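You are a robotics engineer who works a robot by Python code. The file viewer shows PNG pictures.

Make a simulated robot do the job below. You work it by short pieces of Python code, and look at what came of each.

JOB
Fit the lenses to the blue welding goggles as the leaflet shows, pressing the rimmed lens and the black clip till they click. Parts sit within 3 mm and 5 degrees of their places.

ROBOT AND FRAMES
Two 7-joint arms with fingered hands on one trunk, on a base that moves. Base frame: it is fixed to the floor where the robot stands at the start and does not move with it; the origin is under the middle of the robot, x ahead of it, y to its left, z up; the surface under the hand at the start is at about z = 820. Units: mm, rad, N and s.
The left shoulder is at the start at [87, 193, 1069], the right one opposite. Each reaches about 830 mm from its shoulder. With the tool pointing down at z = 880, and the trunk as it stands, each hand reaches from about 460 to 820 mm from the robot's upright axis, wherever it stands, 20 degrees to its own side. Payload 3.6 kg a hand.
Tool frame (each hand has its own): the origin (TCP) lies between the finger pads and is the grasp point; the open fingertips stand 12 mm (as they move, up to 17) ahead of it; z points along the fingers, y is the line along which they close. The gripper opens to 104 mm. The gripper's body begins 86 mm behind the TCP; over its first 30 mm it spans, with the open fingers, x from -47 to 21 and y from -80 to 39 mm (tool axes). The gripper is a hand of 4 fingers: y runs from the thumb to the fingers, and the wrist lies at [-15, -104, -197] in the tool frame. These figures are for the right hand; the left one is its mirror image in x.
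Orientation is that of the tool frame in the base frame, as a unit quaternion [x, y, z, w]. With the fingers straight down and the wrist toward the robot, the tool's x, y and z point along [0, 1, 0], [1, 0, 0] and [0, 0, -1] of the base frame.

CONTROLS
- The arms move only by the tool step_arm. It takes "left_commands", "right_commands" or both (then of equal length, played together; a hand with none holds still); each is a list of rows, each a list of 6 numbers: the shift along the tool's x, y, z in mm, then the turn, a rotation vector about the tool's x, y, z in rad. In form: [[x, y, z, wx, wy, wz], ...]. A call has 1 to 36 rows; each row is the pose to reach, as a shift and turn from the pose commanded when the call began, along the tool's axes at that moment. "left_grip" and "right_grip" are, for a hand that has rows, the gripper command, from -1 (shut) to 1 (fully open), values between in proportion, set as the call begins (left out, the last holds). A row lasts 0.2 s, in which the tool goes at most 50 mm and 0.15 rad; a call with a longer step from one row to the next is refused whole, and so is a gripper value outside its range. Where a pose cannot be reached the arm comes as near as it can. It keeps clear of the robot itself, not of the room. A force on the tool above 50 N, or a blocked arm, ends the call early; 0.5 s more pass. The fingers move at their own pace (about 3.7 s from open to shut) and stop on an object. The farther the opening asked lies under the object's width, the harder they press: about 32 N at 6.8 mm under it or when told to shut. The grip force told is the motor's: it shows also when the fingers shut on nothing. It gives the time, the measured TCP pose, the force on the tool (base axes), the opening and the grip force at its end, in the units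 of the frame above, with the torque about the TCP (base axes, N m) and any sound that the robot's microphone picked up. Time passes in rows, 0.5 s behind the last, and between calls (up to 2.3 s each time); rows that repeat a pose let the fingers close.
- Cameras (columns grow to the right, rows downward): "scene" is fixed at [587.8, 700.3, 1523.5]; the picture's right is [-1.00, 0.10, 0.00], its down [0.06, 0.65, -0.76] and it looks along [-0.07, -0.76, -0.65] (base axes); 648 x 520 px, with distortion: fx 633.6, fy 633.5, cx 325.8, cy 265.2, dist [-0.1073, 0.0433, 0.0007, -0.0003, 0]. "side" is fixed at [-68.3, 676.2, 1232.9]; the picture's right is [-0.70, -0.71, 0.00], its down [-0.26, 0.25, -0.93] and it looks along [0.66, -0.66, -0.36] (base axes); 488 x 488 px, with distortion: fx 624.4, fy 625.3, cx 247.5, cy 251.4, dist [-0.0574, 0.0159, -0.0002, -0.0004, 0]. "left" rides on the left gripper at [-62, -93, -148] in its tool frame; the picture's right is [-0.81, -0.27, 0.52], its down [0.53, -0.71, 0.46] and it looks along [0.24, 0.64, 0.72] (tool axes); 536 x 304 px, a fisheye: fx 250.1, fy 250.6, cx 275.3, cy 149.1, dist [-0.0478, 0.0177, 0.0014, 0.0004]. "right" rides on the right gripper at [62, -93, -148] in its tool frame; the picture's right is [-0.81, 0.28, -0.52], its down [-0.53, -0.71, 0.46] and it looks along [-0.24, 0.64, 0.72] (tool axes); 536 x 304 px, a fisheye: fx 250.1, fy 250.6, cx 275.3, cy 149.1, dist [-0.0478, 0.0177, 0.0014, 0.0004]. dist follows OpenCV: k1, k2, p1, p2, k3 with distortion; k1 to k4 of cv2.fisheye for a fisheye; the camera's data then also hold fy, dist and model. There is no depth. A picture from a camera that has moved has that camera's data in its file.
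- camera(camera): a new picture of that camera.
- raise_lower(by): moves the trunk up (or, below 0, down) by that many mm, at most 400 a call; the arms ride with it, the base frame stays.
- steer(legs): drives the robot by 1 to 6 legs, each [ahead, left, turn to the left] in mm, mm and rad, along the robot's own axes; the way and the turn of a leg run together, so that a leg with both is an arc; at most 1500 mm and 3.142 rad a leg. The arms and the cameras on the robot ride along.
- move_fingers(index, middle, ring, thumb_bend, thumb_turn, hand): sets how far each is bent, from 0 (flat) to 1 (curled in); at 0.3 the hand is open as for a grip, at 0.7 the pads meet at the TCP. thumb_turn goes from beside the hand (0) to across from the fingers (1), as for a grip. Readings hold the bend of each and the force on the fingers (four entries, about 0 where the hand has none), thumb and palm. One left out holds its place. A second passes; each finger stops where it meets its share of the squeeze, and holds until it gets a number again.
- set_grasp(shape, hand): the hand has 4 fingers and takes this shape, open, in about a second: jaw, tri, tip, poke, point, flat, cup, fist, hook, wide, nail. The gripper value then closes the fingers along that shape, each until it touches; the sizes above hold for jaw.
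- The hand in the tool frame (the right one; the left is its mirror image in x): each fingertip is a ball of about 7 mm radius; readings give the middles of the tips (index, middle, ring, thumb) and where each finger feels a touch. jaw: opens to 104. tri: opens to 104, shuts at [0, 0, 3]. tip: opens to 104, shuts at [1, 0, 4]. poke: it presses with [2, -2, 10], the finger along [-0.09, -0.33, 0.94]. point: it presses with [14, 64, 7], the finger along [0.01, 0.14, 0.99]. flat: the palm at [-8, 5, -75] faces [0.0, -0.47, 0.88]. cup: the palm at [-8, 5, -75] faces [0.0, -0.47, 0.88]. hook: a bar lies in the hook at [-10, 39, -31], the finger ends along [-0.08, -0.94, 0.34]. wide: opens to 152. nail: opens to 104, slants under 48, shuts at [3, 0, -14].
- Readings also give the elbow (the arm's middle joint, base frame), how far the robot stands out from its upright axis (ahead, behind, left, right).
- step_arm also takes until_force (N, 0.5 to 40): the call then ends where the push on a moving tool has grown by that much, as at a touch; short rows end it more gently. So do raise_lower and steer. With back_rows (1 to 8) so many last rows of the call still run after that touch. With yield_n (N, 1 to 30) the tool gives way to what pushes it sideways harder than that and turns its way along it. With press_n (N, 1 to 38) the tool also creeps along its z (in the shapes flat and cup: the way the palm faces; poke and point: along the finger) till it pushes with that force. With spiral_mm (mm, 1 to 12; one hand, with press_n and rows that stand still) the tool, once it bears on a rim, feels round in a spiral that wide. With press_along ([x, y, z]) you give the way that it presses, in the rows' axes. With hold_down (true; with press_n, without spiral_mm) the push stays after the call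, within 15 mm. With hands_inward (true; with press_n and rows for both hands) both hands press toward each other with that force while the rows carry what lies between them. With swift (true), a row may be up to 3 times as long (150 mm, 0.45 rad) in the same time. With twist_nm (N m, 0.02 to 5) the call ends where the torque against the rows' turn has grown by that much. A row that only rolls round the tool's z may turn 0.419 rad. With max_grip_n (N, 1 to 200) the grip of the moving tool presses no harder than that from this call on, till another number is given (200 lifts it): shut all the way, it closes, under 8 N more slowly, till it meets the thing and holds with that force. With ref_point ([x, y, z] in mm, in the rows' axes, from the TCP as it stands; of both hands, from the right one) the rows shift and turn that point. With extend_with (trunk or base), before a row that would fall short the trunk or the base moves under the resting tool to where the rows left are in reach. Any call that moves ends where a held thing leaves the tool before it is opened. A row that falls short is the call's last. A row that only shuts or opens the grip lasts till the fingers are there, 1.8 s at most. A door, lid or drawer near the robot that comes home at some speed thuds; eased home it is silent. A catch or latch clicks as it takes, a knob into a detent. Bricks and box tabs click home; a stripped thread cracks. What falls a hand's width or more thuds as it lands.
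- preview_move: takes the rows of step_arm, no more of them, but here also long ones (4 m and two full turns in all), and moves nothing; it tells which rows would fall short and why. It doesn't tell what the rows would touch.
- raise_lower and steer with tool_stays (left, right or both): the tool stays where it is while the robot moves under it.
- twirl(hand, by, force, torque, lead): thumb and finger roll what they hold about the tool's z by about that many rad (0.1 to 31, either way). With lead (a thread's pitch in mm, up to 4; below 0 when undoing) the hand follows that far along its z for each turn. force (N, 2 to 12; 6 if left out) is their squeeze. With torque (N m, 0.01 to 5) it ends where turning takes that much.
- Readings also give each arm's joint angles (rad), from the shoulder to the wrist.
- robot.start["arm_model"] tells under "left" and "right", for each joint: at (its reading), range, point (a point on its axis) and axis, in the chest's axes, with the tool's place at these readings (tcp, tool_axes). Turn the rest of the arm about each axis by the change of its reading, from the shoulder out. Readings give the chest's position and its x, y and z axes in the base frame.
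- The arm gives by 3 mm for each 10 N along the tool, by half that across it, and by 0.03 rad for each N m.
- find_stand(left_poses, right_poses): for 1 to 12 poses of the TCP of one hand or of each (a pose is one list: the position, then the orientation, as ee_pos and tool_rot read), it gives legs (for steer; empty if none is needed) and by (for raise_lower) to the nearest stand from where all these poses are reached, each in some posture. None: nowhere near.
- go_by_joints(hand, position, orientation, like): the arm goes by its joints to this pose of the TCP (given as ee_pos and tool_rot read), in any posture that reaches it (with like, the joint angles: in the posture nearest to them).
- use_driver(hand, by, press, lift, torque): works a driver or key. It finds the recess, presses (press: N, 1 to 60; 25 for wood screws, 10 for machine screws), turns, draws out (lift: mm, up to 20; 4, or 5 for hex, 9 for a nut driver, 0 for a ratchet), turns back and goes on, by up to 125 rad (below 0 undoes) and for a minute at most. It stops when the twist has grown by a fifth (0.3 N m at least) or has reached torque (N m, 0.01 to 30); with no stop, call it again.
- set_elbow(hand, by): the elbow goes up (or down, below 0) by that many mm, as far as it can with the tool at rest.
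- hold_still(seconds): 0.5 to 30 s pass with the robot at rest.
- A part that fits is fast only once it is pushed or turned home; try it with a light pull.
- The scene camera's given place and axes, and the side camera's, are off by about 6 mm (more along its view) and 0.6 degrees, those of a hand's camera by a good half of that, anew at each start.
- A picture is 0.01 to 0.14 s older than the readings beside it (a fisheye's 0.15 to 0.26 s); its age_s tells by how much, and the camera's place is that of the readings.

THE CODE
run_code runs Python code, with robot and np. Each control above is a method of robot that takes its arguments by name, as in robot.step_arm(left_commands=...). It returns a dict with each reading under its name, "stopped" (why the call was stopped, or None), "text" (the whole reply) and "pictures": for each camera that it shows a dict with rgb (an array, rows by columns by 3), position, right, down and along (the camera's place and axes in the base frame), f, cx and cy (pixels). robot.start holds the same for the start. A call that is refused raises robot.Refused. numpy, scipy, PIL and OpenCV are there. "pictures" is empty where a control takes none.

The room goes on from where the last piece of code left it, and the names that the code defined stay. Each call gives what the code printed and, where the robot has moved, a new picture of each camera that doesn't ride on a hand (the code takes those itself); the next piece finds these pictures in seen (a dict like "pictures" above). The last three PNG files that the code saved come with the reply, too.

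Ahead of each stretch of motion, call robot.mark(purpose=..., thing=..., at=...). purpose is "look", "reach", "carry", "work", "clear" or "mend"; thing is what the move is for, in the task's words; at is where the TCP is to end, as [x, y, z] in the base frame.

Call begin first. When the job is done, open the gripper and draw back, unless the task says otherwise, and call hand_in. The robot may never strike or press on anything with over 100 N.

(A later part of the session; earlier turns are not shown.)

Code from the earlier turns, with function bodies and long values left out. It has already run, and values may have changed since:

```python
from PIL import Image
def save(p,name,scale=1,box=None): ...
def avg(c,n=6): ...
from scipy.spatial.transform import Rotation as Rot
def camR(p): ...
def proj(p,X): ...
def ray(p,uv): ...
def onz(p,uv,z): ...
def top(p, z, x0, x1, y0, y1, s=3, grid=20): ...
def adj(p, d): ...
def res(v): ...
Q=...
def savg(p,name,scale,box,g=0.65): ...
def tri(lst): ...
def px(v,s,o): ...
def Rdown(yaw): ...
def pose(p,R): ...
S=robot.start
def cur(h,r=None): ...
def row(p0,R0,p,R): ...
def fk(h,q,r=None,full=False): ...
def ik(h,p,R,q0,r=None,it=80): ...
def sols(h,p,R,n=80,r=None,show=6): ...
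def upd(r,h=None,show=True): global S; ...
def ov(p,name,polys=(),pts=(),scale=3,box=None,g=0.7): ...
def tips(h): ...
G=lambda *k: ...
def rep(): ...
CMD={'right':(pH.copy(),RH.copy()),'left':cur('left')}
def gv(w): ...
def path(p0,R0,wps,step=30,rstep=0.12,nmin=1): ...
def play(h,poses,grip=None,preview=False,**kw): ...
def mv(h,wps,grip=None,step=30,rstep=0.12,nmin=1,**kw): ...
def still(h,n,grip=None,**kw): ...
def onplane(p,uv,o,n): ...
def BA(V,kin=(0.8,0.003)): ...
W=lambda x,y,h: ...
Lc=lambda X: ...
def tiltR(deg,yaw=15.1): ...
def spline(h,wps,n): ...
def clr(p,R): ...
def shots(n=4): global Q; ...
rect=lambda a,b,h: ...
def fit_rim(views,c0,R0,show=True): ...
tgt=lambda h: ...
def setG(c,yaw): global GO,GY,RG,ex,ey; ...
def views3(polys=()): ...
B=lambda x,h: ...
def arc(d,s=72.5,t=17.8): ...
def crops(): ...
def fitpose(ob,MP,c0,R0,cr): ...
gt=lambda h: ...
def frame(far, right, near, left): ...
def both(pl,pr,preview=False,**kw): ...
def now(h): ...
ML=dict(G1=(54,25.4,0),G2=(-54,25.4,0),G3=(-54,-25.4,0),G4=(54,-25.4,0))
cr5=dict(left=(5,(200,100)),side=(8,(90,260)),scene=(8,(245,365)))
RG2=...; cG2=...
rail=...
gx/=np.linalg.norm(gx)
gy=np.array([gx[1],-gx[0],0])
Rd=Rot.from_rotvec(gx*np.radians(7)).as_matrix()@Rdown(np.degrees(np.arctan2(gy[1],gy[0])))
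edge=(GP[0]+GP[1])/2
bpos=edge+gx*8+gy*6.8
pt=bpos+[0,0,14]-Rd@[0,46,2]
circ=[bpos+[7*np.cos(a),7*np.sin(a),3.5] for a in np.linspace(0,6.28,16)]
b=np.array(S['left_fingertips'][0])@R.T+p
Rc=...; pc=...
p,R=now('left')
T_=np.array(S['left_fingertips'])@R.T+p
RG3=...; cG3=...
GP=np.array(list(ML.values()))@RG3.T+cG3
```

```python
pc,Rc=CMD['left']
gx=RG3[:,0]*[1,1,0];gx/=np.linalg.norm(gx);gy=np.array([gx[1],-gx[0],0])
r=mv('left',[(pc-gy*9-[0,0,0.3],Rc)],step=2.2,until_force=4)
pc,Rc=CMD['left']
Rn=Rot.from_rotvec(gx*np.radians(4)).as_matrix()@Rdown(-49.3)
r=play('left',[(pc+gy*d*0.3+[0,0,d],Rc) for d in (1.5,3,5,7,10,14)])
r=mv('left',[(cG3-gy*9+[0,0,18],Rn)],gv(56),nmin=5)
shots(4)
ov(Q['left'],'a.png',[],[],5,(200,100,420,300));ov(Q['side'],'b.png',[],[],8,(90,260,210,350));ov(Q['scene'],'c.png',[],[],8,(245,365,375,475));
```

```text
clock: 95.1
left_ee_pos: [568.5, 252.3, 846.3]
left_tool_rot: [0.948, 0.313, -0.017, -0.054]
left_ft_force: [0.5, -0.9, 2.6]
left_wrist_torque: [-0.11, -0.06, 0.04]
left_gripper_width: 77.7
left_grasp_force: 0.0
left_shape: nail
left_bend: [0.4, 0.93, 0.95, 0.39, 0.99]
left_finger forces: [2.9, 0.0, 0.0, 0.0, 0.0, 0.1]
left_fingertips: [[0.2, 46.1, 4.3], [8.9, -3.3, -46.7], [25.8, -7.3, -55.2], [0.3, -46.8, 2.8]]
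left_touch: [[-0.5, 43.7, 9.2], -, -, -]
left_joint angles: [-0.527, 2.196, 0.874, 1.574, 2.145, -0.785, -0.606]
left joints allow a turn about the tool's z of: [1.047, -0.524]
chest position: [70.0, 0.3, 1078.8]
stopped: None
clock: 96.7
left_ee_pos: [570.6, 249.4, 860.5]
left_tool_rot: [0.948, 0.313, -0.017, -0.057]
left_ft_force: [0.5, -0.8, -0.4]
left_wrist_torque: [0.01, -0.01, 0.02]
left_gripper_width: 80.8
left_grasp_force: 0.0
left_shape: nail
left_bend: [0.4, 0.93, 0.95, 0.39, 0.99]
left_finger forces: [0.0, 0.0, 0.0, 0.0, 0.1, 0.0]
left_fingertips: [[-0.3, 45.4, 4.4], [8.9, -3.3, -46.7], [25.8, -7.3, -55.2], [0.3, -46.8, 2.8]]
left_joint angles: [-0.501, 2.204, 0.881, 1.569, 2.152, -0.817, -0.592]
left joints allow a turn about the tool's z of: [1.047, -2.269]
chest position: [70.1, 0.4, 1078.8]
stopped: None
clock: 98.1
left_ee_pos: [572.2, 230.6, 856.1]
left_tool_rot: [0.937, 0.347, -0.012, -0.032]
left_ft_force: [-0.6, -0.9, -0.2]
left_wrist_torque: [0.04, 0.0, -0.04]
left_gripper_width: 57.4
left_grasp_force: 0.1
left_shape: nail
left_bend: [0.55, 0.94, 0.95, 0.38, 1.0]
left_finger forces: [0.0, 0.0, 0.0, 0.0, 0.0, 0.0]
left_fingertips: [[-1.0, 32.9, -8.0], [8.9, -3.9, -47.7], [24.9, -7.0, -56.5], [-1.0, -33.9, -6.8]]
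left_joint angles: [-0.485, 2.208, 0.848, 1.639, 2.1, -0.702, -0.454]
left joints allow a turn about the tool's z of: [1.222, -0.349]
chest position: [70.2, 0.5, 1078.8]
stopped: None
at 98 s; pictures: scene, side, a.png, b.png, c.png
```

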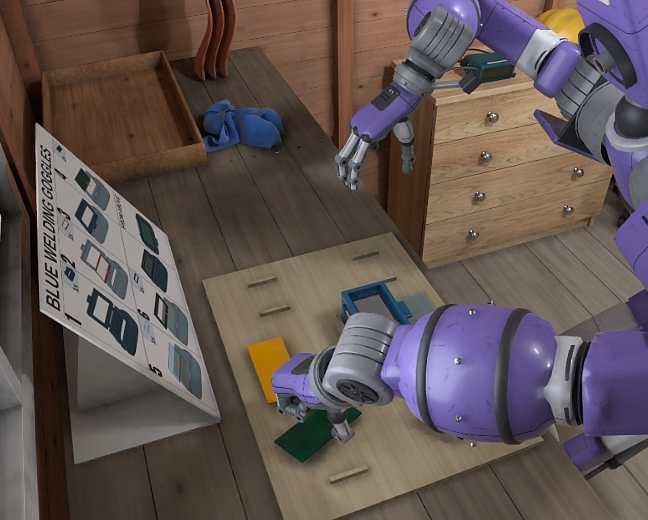

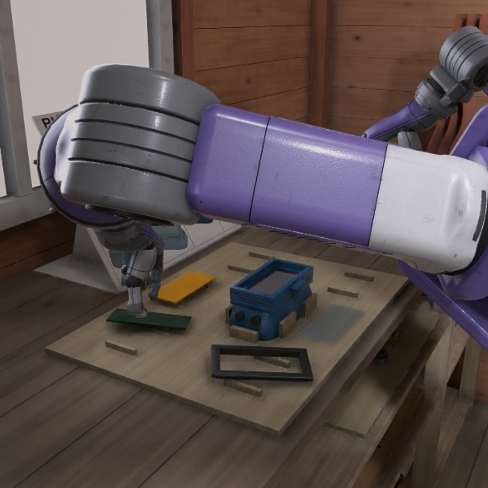

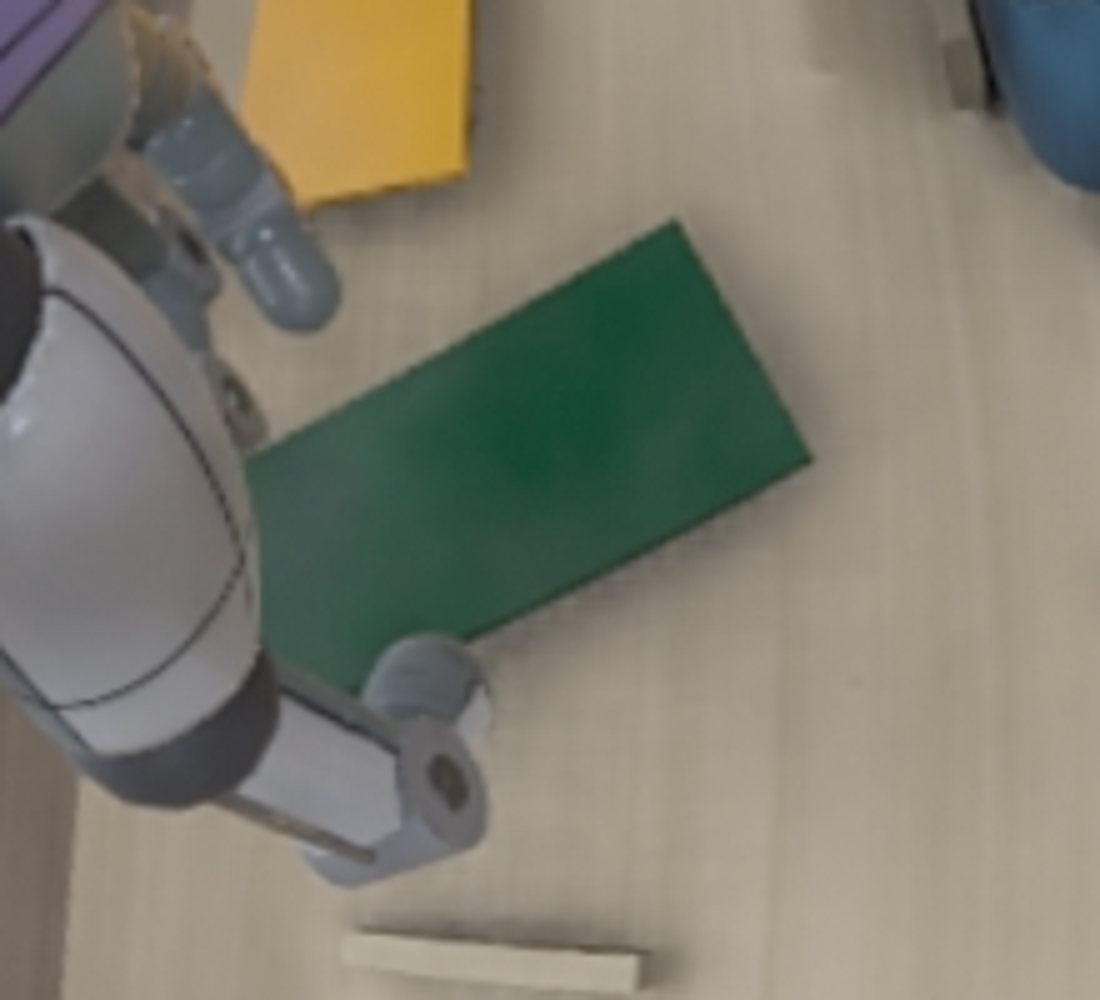

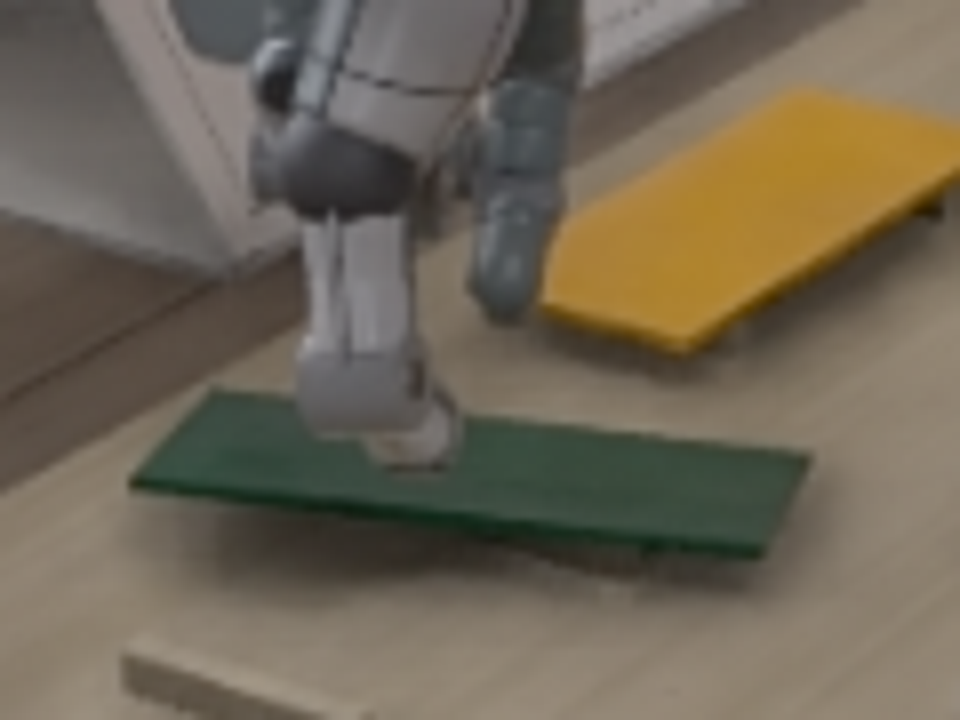

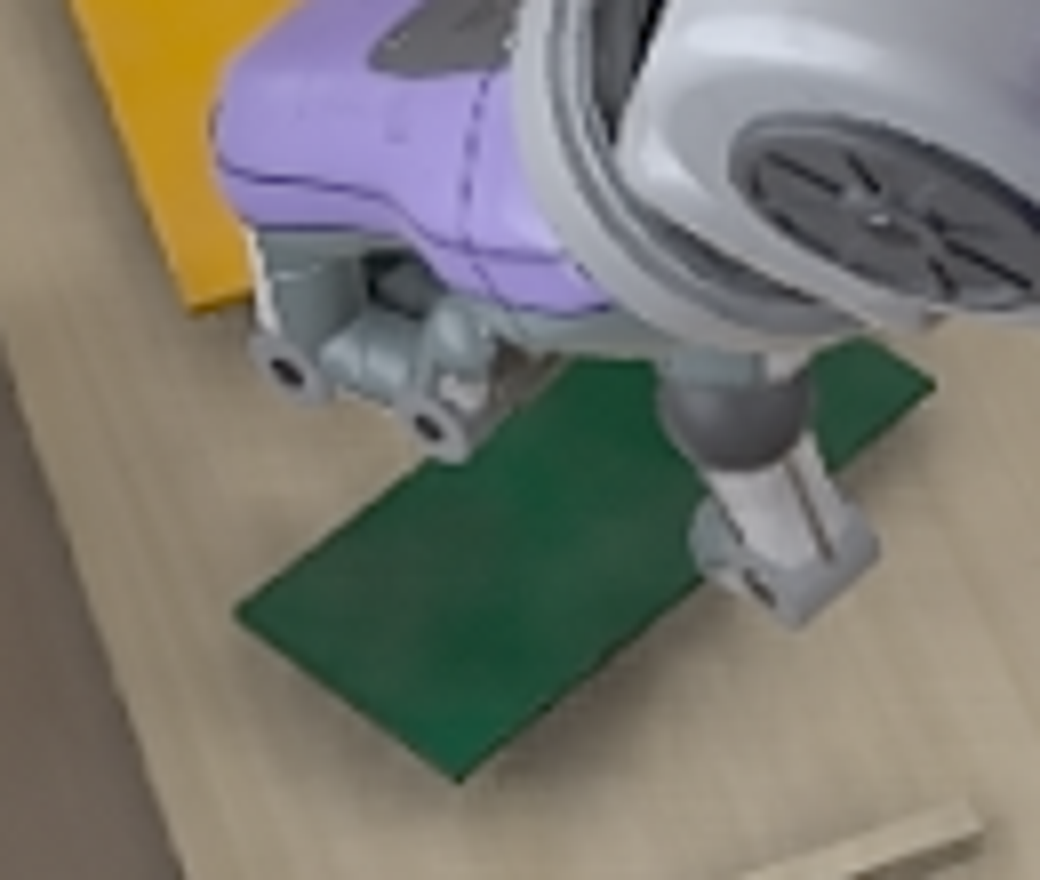

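```python
cG3,RG3=fitpose(dict(left=dict(G2=(675,217),G3=(816,456)),side=dict(G1=(210,386),G2=(815,455),G3=(765,549),G4=(126,481)),scene=dict(G1=(229,612),G4=(458,780),G3=(940,383))),ML,cG3,RG3,cr5)
print(cG3,RG3);GP=np.array(list(ML.values()))@RG3.T+cG3;print(GP)
print((np.array(G('Y1','Y4'))-cG3)@RG3)
p,R=now('left');print(p,CMD['left'][0])
```

```text
rms 0.83 shift [-0.46  -8.75   1.806] deg [-6.497  3.983 -1.024]
[572.372 230.276 838.979] [[ 0.753  0.658 -0.03 ]
 [ 0.654 -0.742  0.145]
 [ 0.073 -0.129 -0.989]]
[[629.724 246.751 839.644]
 [548.426 176.092 831.777]
 [515.02  213.8   838.315]
 [596.318 284.46  846.182]]
[[ 19.717  73.129  -7.267]
 [-25.88   50.114  -8.344]]
[571.092 230.753 855.574] [572.674 230.631 856.628]
at 98 s; pictures: none, as the robot has not moved
```

```python
cg_=cG3+RG3[:,0]*1.0; z=RG3[:,2]
robot.mark(purpose='reach',thing='green lens',at=(cg_+z*10).round(1).tolist())
off=np.array([0.8,0.2,0])
r=mv('left',[(cg_-z*8+off,RG3),(cg_+z*4+off,RG3)],step=3,rstep=0.03,until_force=2)
p,R=now('left');d=R.T@(cG3-p);print(d,R.T@(cG3-cur('left')[0]))
pc,Rc=CMD['left']; dz=10.3+d[2]
r=play('left',[(pc+(z*dz+Rc[:,1]*d[1]*0.7)*f,Rc) for f in (0,0.1,0.4,0.7,1)],gv(50),max_grip_n=8)
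shots(3);p,R=now('left');print(R.T@(cG3-p),R.T@(cG3-cur('left')[0]))
ov(Q['left'],'a.png',[GP],np.array(S['left_fingertips'])@R.T+p,5,(200,100,420,300));ov(Q['side'],'b.png',[GP],[],8,(90,260,210,350));
```

```text
clock: 100.0
left_ee_pos: [573.2, 231.3, 836.2]
left_tool_rot: [0.934, 0.351, 0.011, -0.072]
left_ft_force: [0.5, -0.2, -0.4]
left_wrist_torque: [-0.01, -0.02, -0.01]
left_gripper_width: 55.4
left_grasp_force: 0.0
left_shape: nail
left_bend: [0.54, 0.93, 0.95, 0.38, 1.0]
left_finger forces: [0.0, 0.1, 0.1, 0.0, 0.0, 0.1]
left_fingertips: [[0.2, 34.2, -8.1], [8.9, -3.9, -47.7], [24.9, -7.7, -54.6], [-0.2, -35.8, -8.7]]
left_joint angles: [-0.468, 2.264, 0.768, 1.674, 1.976, -0.641, -0.339]
left joints allow a turn about the tool's z of: [1.222, -0.175]
chest position: [70.2, 0.4, 1078.8]
stopped: None
[-0.65   1.285 -5.71 ] [-1.091 -0.137 -2.872]
clock: 102.1
left_ee_pos: [573.5, 230.2, 832.5]
left_tool_rot: [0.933, 0.352, 0.011, -0.071]
left_ft_force: [0.6, 0.6, 3.0]
left_wrist_torque: [0.01, -0.02, -0.05]
left_gripper_width: 51.6
left_grasp_force: 5.2
left_shape: nail
left_bend: [0.6, 1.0, 1.0, 0.38, 1.0]
left_finger forces: [2.0, 0.1, 0.1, 0.1, 2.8, 0.0]
left_fingertips: [[-1.2, 30.0, -10.9], [8.1, -2.9, -57.2], [24.9, -4.4, -64.5], [1.1, -31.6, -11.9]]
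left_touch: [[-1.5, 24.8, -9.5], -, -, [1.4, -26.5, -6.1]]
left_joint angles: [-0.476, 2.267, 0.768, 1.67, 1.97, -0.63, -0.337]
left joints allow a turn about the tool's z of: [1.222, -0.175]
chest position: [69.9, 0.3, 1078.8]
stopped: None
[-1.208  0.129 -8.785] [-0.317 -1.606 -6.37 ]
at 102 s; pictures: scene, side, a.png, b.png
```

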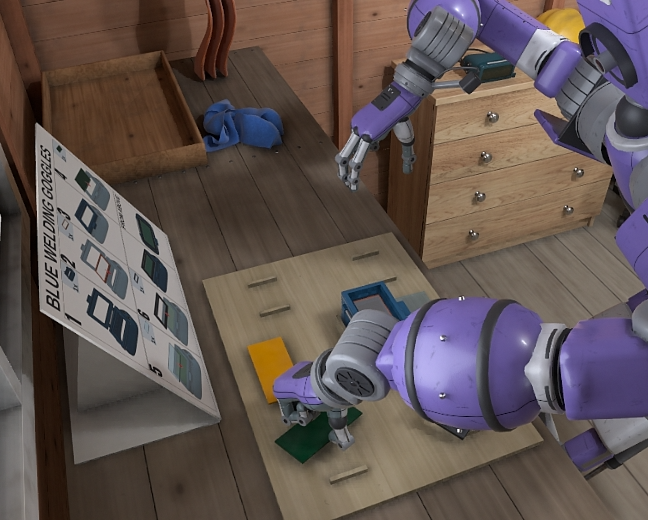

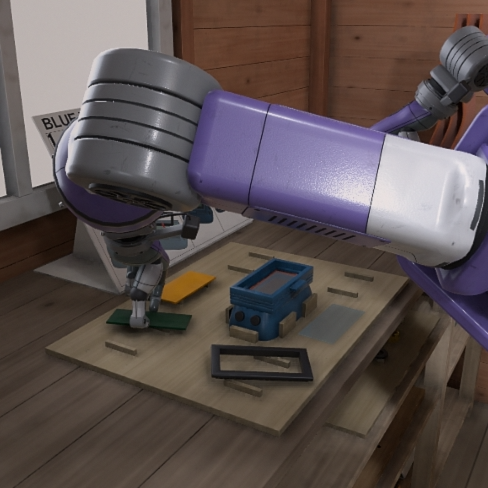

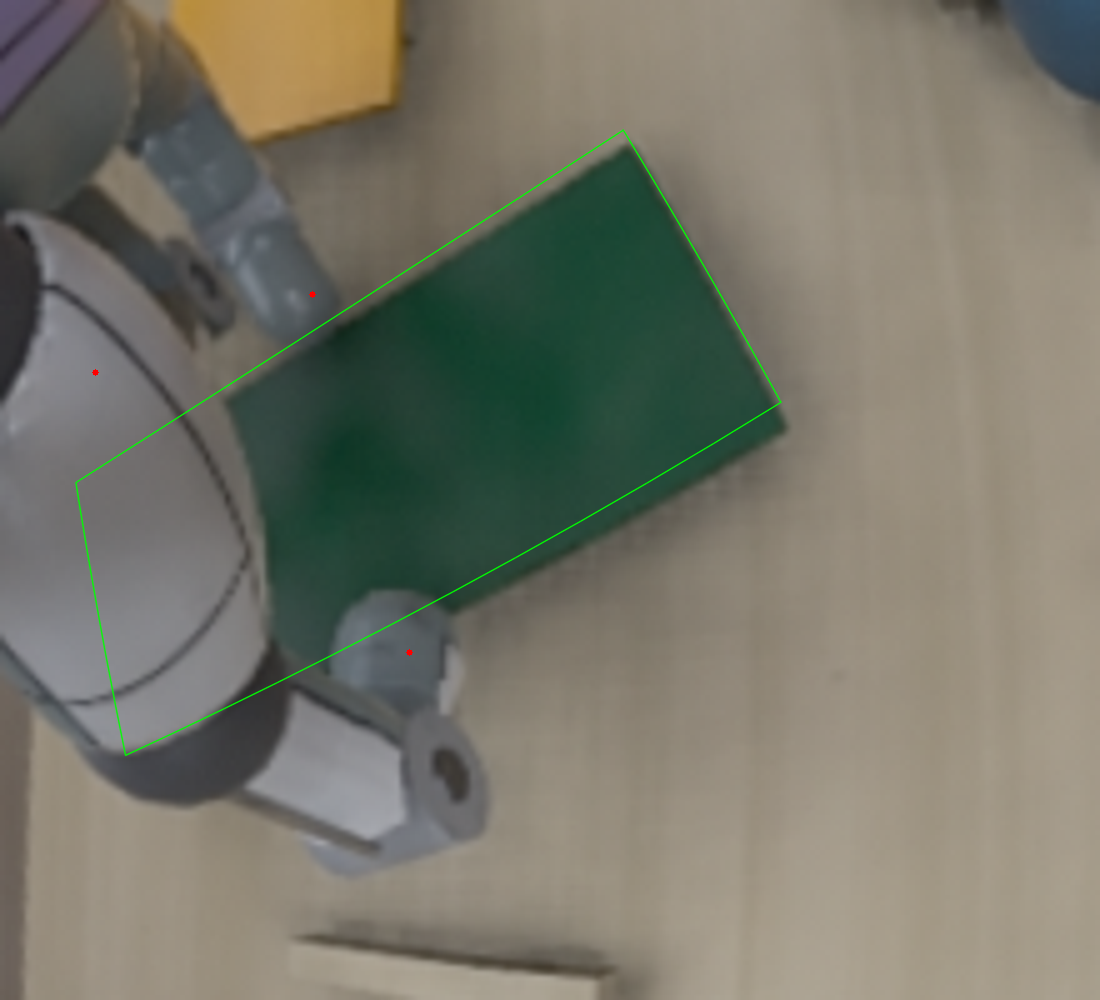

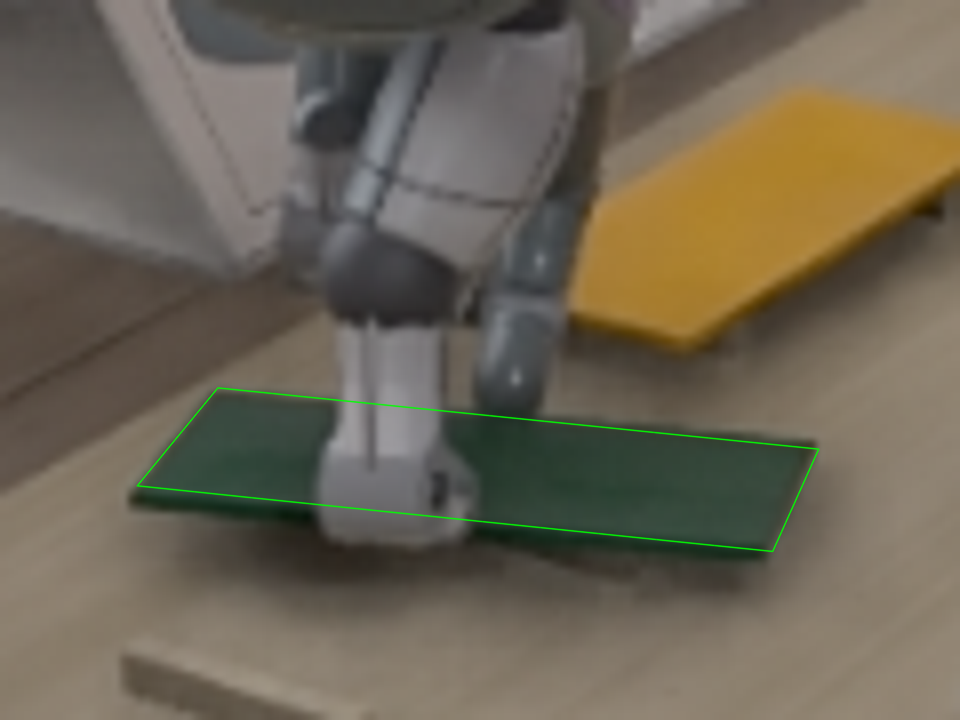

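```python
r=still('left',3,gv(42),max_grip_n=7)
if r['left_gripper_width']>43 and min(r['left_finger forces'][0],r['left_finger forces'][4])>1.5:
    robot.mark(purpose='carry',thing='green lens',at=W(0,0,8).round(1).tolist())
    pc,Rc=CMD['left']
    r=mv('left',[(pc+[0,0,8],Rc),(pc+[0,0,40],Rc)],-1,step=8,nmin=2)
shots(3);p,R=now('left')
ov(Q['left'],'a.png',[],[],5,(200,100,420,300));ov(Q['side'],'b.png',[],[],8,(90,240,210,330));ov(Q['scene'],'c.png',[],[],8,(245,365,375,475));
```

```text
clock: 103.2
left_ee_pos: [573.1, 231.5, 829.5]
left_tool_rot: [0.933, 0.351, 0.011, -0.073]
left_ft_force: [0.7, 0.8, 0.9]
left_mean force: [0.02, 0.21, 0.51]
left_wrist_torque: [0.02, -0.02, 0.01]
left_gripper_width: 50.7
left_grasp_force: 7.1
left_shape: nail
left_bend: [0.61, 1.0, 1.0, 0.39, 1.0]
left_finger forces: [3.5, 0.1, 0.1, 0.1, 3.8, 0.0]
left_fingertips: [[-1.6, 29.7, -12.1], [7.7, -3.1, -58.4], [24.7, -5.0, -65.6], [-1.4, -31.0, -13.6]]
left_touch: [[-0.9, 24.4, -13.1], -, -, [1.8, -26.4, -5.3]]
left_joint angles: [-0.482, 2.267, 0.764, 1.67, 1.969, -0.627, -0.337]
left joints allow a turn about the tool's z of: [1.222, -0.175]
chest position: [70.2, 0.4, 1078.8]
stopped: None
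clock: 104.8
left_ee_pos: [573.3, 230.2, 869.5]
left_tool_rot: [0.933, 0.351, 0.011, -0.073]
left_ft_force: [-0.1, -0.4, 0.1]
left_wrist_torque: [-0.03, 0.0, 0.01]
left_gripper_width: 50.7
left_grasp_force: 6.7
left_shape: nail
left_bend: [0.61, 1.0, 1.0, 0.39, 1.0]
left_finger forces: [3.2, 0.0, 0.1, 0.0, 3.7, 0.0]
left_fingertips: [[-1.1, 29.2, -12.5], [8.3, -2.2, -57.3], [24.7, -5.0, -65.6], [-1.2, -30.0, -12.6]]
left_touch: [[-0.9, 24.2, -12.7], -, -, [3.2, -25.9, -5.6]]
left_joint angles: [-0.401, 2.255, 0.792, 1.676, 2.007, -0.719, -0.342]
left joints allow a turn about the tool's z of: [1.222, -0.349]
chest position: [70.2, 0.4, 1078.8]
stopped: None
at 105 s; pictures: scene, side, a.png, b.png, c.png
```

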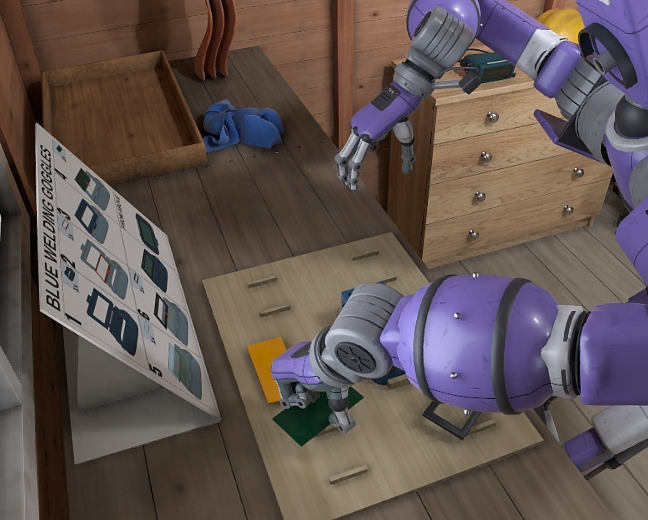

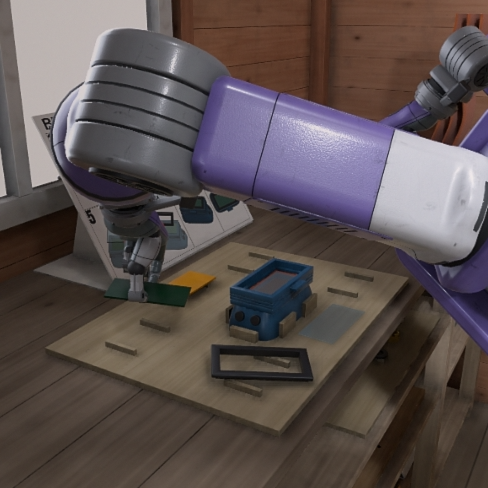

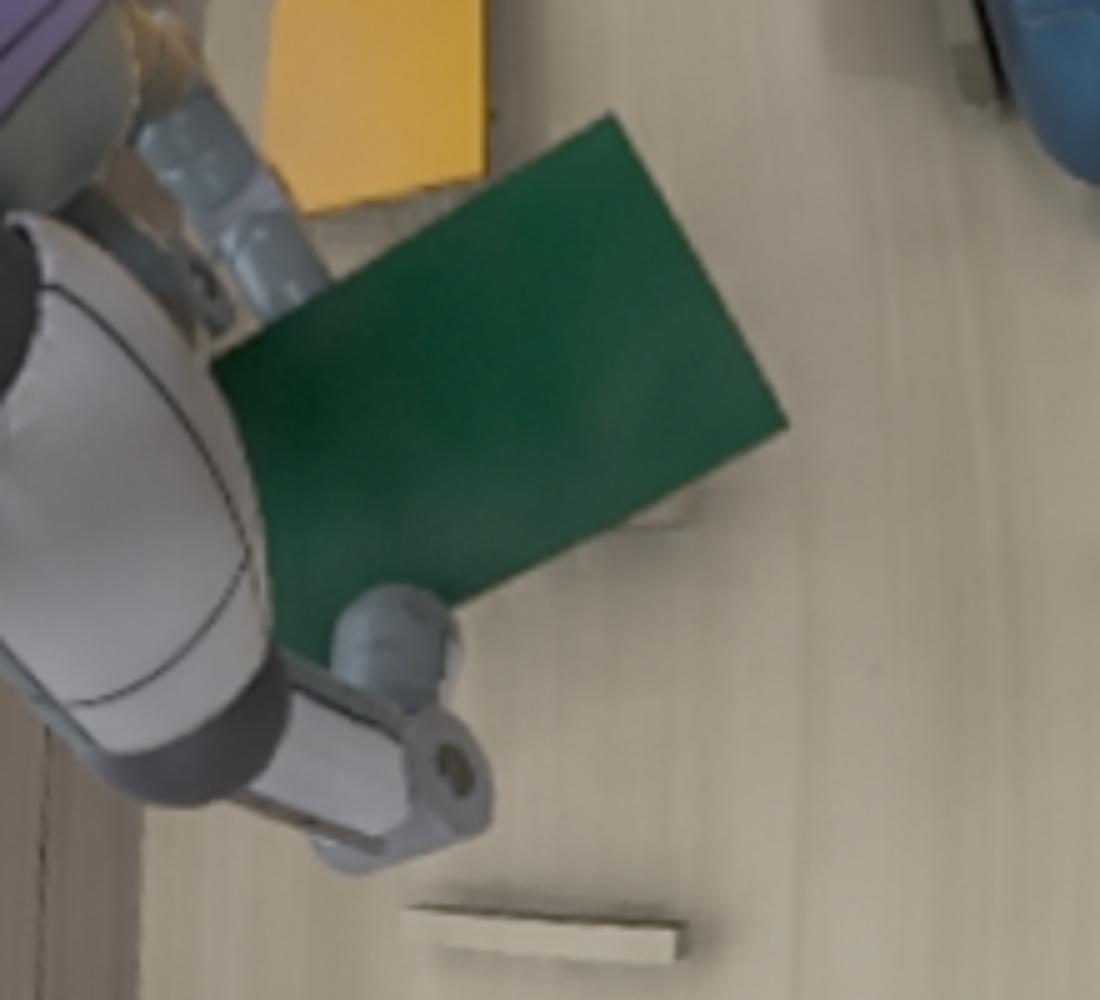

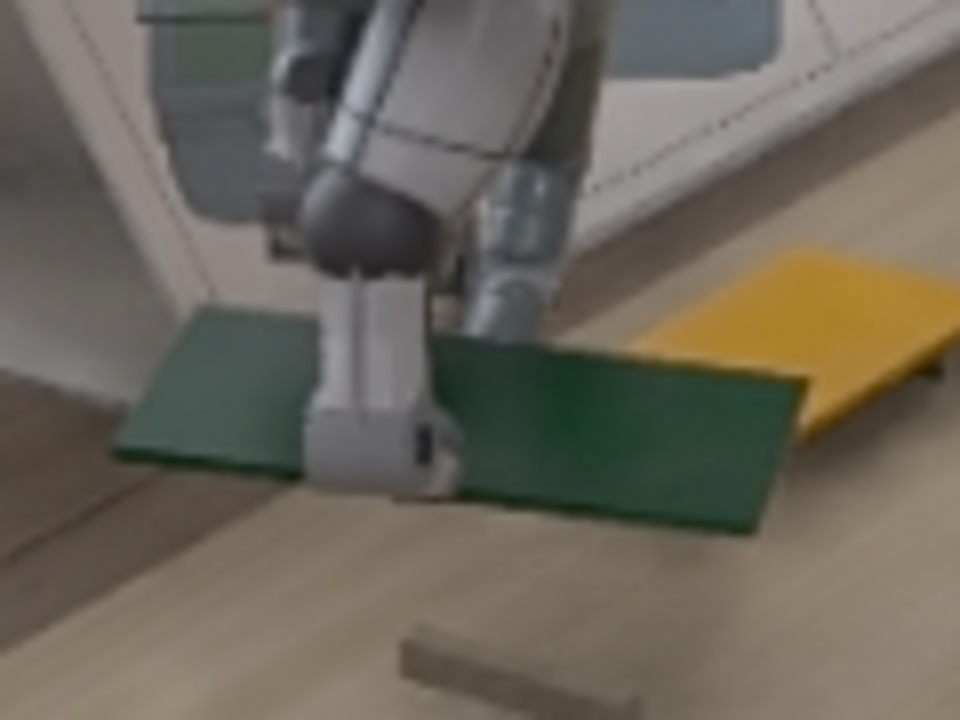

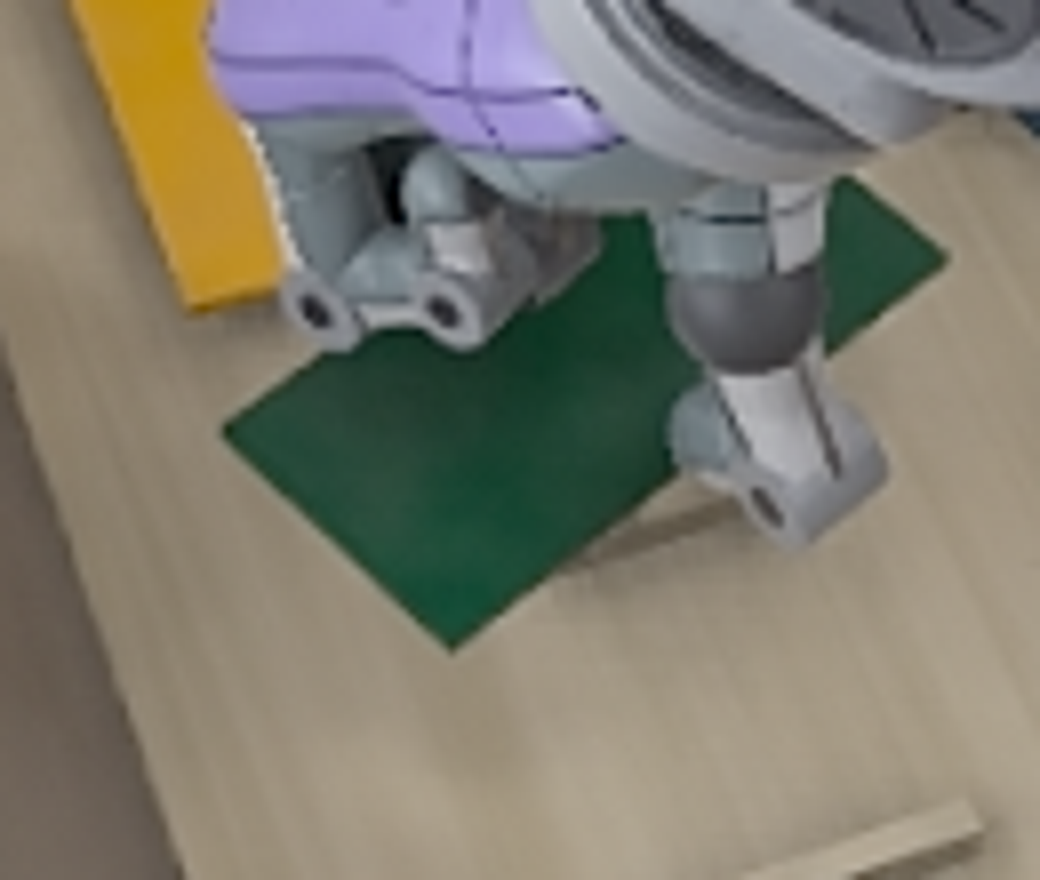

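```python
cr6=dict(cr5,side=(8,(90,240)))
cL,RL=fitpose(dict(left=dict(G2=(611,109),G3=(791,426)),side=dict(G1=(200,302),G2=(811,377),G3=(757,526),G4=(108,450)),scene=dict(G1=(217,430),G4=(452,652),G3=(951,256))),ML,p+R@[0,0,-11],R,cr6)
inh=(R.T@(cL-p),R.T@RL);print(inh)
def place_pose(inh,tilt,h,t=3,dx=0,dy=0):
    # lens frame: x along the length (to the left), y across (to the hinge), z down; near bottom edge at (-25.4+dx, dy, h)
    Rl=tiltR(tilt,GY); c=W(-25.4+dx,dy,h)-Rl@[0,-25.4,t]
    R=Rl@inh[1].T; return c-R@inh[0],R
hv=place_pose(inh,9,22)
pc,Rc=CMD['left']
pp=spline('left',[(pc+[-12,-20,32],tiltR(0,-38)),(hv[0]+[12,25,16],tiltR(0,5)),hv],18)
play('left',pp+[place_pose(inh,9,12)],preview=True)
```

```text
rms 0.56 shift [-0.671 -1.924 -0.374] deg [-13.186   0.474   0.52 ]
(array([ -0.671,  -1.924, -11.374]), array([[ 1.   , -0.01 ,  0.007],
       [ 0.008,  0.974,  0.228],
       [-0.009, -0.228,  0.974]]))
every row is in reach
left fingertips at the last pose, as now bent (base frame): [[503.0, 96.0, 893.0], [474.0, 97.0, 941.0], [467.0, 113.0, 949.0], [447.0, 80.0, 899.0]]
at 105 s; pictures: scene, side
```

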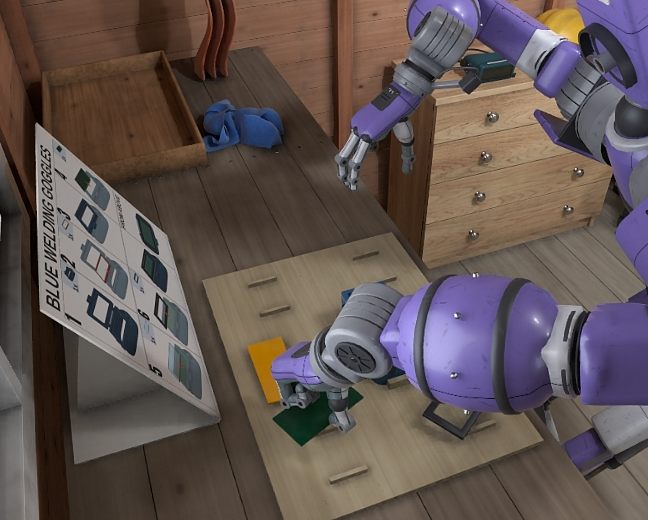

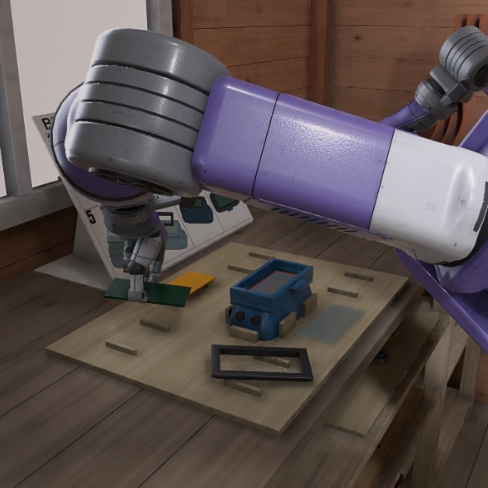

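```python
hv=place_pose(inh,13.5,21)
pp=spline('left',[(pc+[-12,-20,32],tiltR(0,-38)),(hv[0]+[12,25,16],tiltR(0,5)),hv],18)
r=play('left',pp)
shots(4);p,R=now('left');cL=p+R@inh[0];RL=R@inh[1];GP=np.array(list(ML.values()))@RL.T+cL
def views4(polys=(),h='left'):
    global cr7
    ov(Q[h],'a.png',polys,[],5,(200,90,420,290) if h=='left' else (140,90,360,290)); cr7={h:(5,(200,90) if h=='left' else (140,90))}
    for c,f,w in [('side','b.png',50),('right' if h=='left' else 'scene','c.png',50)]:
        u=proj(Q[c],W(0,0,12)).round().astype(int); ov(Q[c],f,polys,[],9,(u[0]-w,u[1]-w,u[0]+w,u[1]+w)); cr7[c]=(9,(u[0]-w,u[1]-w))
views4([GP,rect(25.8,54.4,12)]);print(Lc(GP))
```

```text
clock: 108.9
left_ee_pos: [475.8, 88.0, 894.5]
left_tool_rot: [0.604, 0.797, -0.003, 0.007]
left_ft_force: [0.4, 0.1, 0.3]
left_wrist_torque: [0.01, -0.01, 0.02]
left_gripper_width: 50.7
left_grasp_force: 6.7
left_shape: nail
left_bend: [0.61, 1.0, 1.0, 0.39, 1.0]
left_finger forces: [3.3, 0.0, 0.1, 0.0, 3.5, 0.0]
left_fingertips: [[-1.1, 29.2, -12.5], [8.3, -2.2, -57.3], [24.7, -5.0, -65.6], [-0.9, -30.8, -13.2]]
left_touch: [[-1.1, 23.6, -13.5], -, -, [3.7, -26.3, -5.7]]
left_joint angles: [-0.414, 2.562, 1.065, 2.276, 1.18, -1.356, 2.011]
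left joints allow a turn about the tool's z of: [2.793, -0.175]
chest position: [70.2, 0.5, 1078.7]
stopped: None
[[ 24.012  53.117  33.738]
 [ 24.191 -54.882  34.214]
 [-25.204 -55.017  22.353]
 [-25.384  52.982  21.877]]
at 109 s; pictures: scene, side, a.png, b.png, c.png
```

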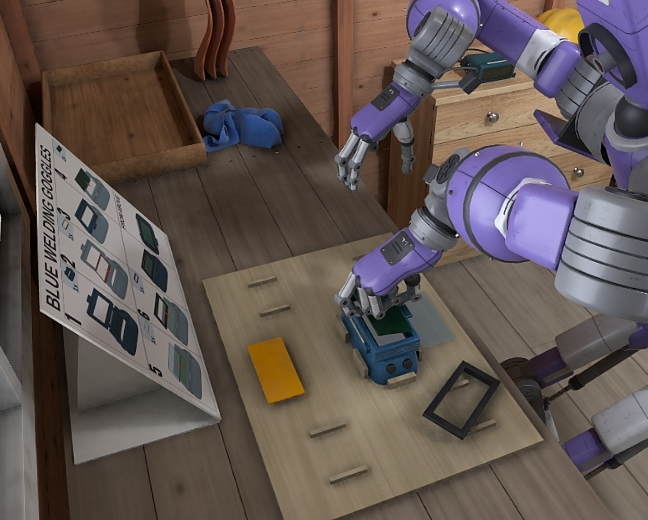

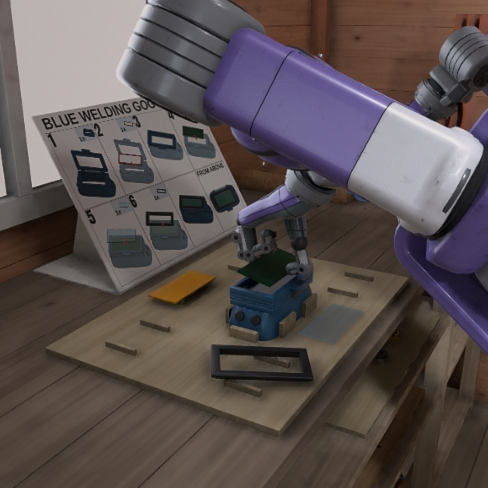

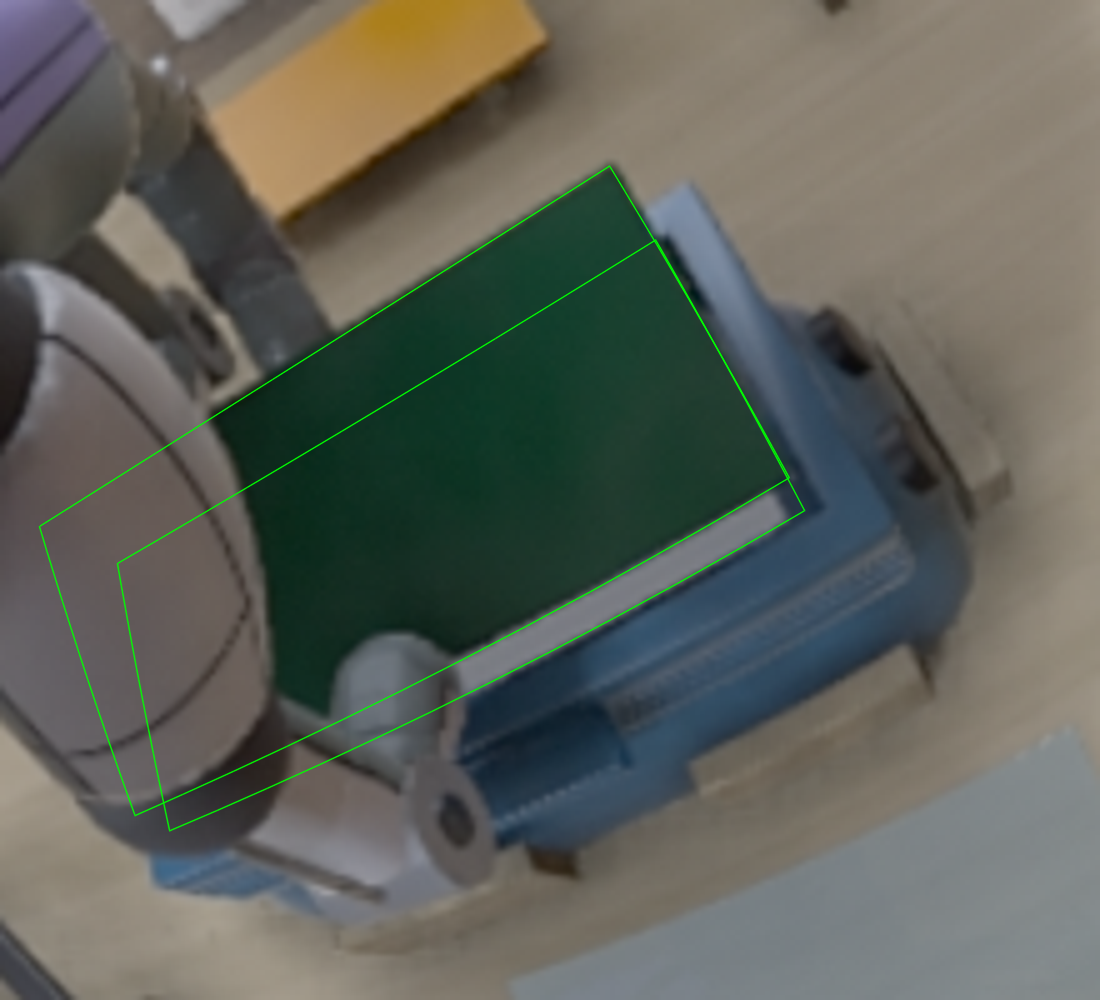

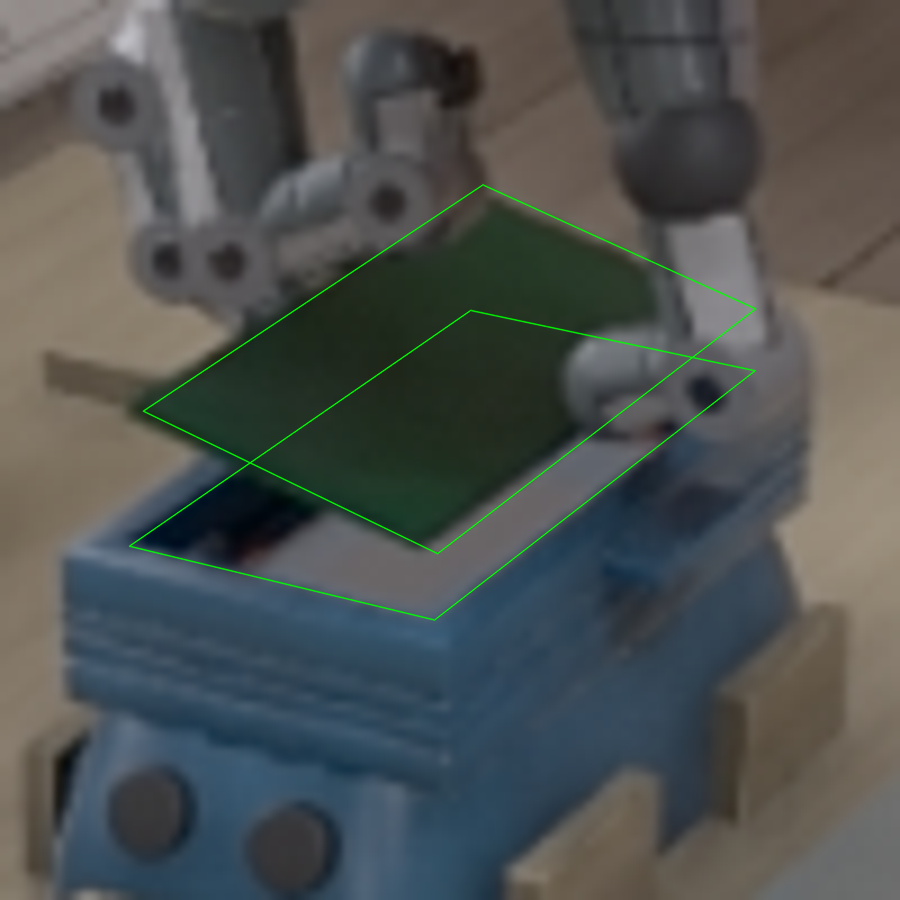

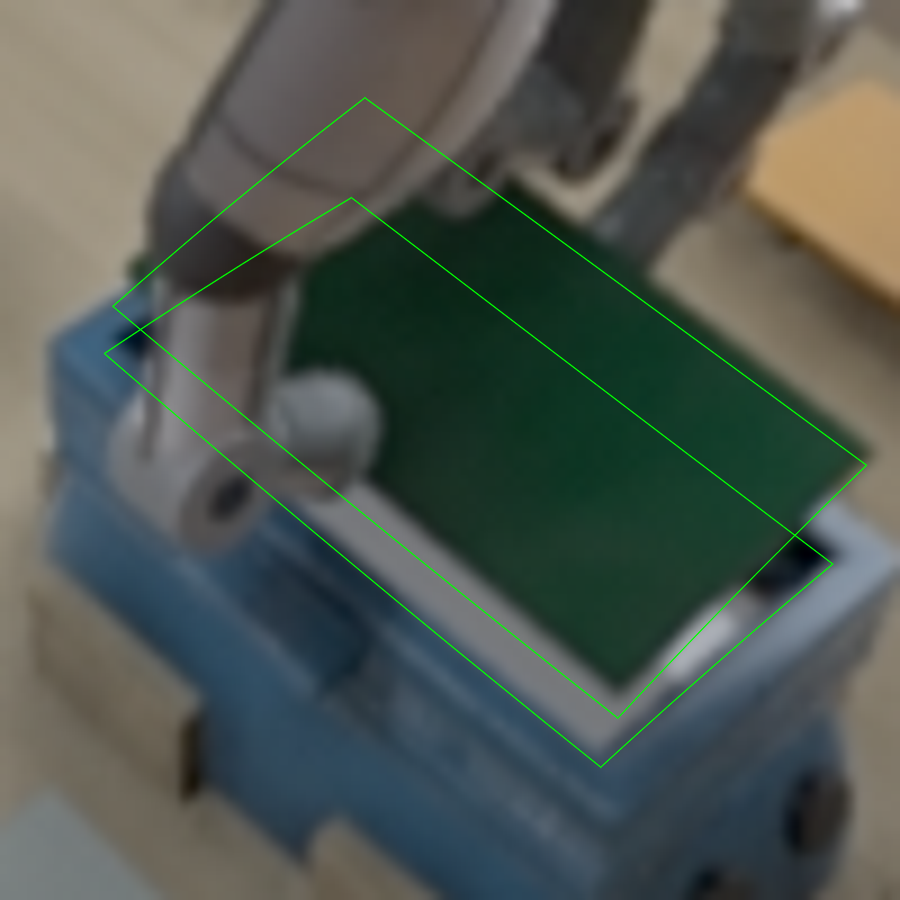

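```python
def views5(polys=(),h='left',g=0.55):
    global cr7
    cr7={}; ims=[]
    for i,c in enumerate(['scene','side']):
        w=45;u=proj(Q[c],W(0,0,12)).round().astype(int); ims.append(ov(Q[c],'b.png',polys,[],10,(u[0]-w,u[1]-w,u[0]+w,u[1]+w),g)); cr7[c]=(10,(u[0]-w-90*i,u[1]-w))
    c='right' if h=='left' else 'left'; w=55
    u=proj(Q[c],W(0,0,12)).round().astype(int); ov(Q[c],'c.png',polys,[],9,(u[0]-w,u[1]-w,u[0]+w,u[1]+w),g); cr7[c]=(9,(u[0]-w,u[1]-w))
    o=(210,100) if h=='left' else (150,100)
    ov(Q[h],'a.png',polys,[],6,(o[0],o[1],o[0]+200,o[1]+180),g); cr7[h]=(6,o)
    Image.fromarray(np.hstack(ims)).save('b.png')
views5()
```

```text
at 109 s; pictures: c.png, a.png, b.png
```

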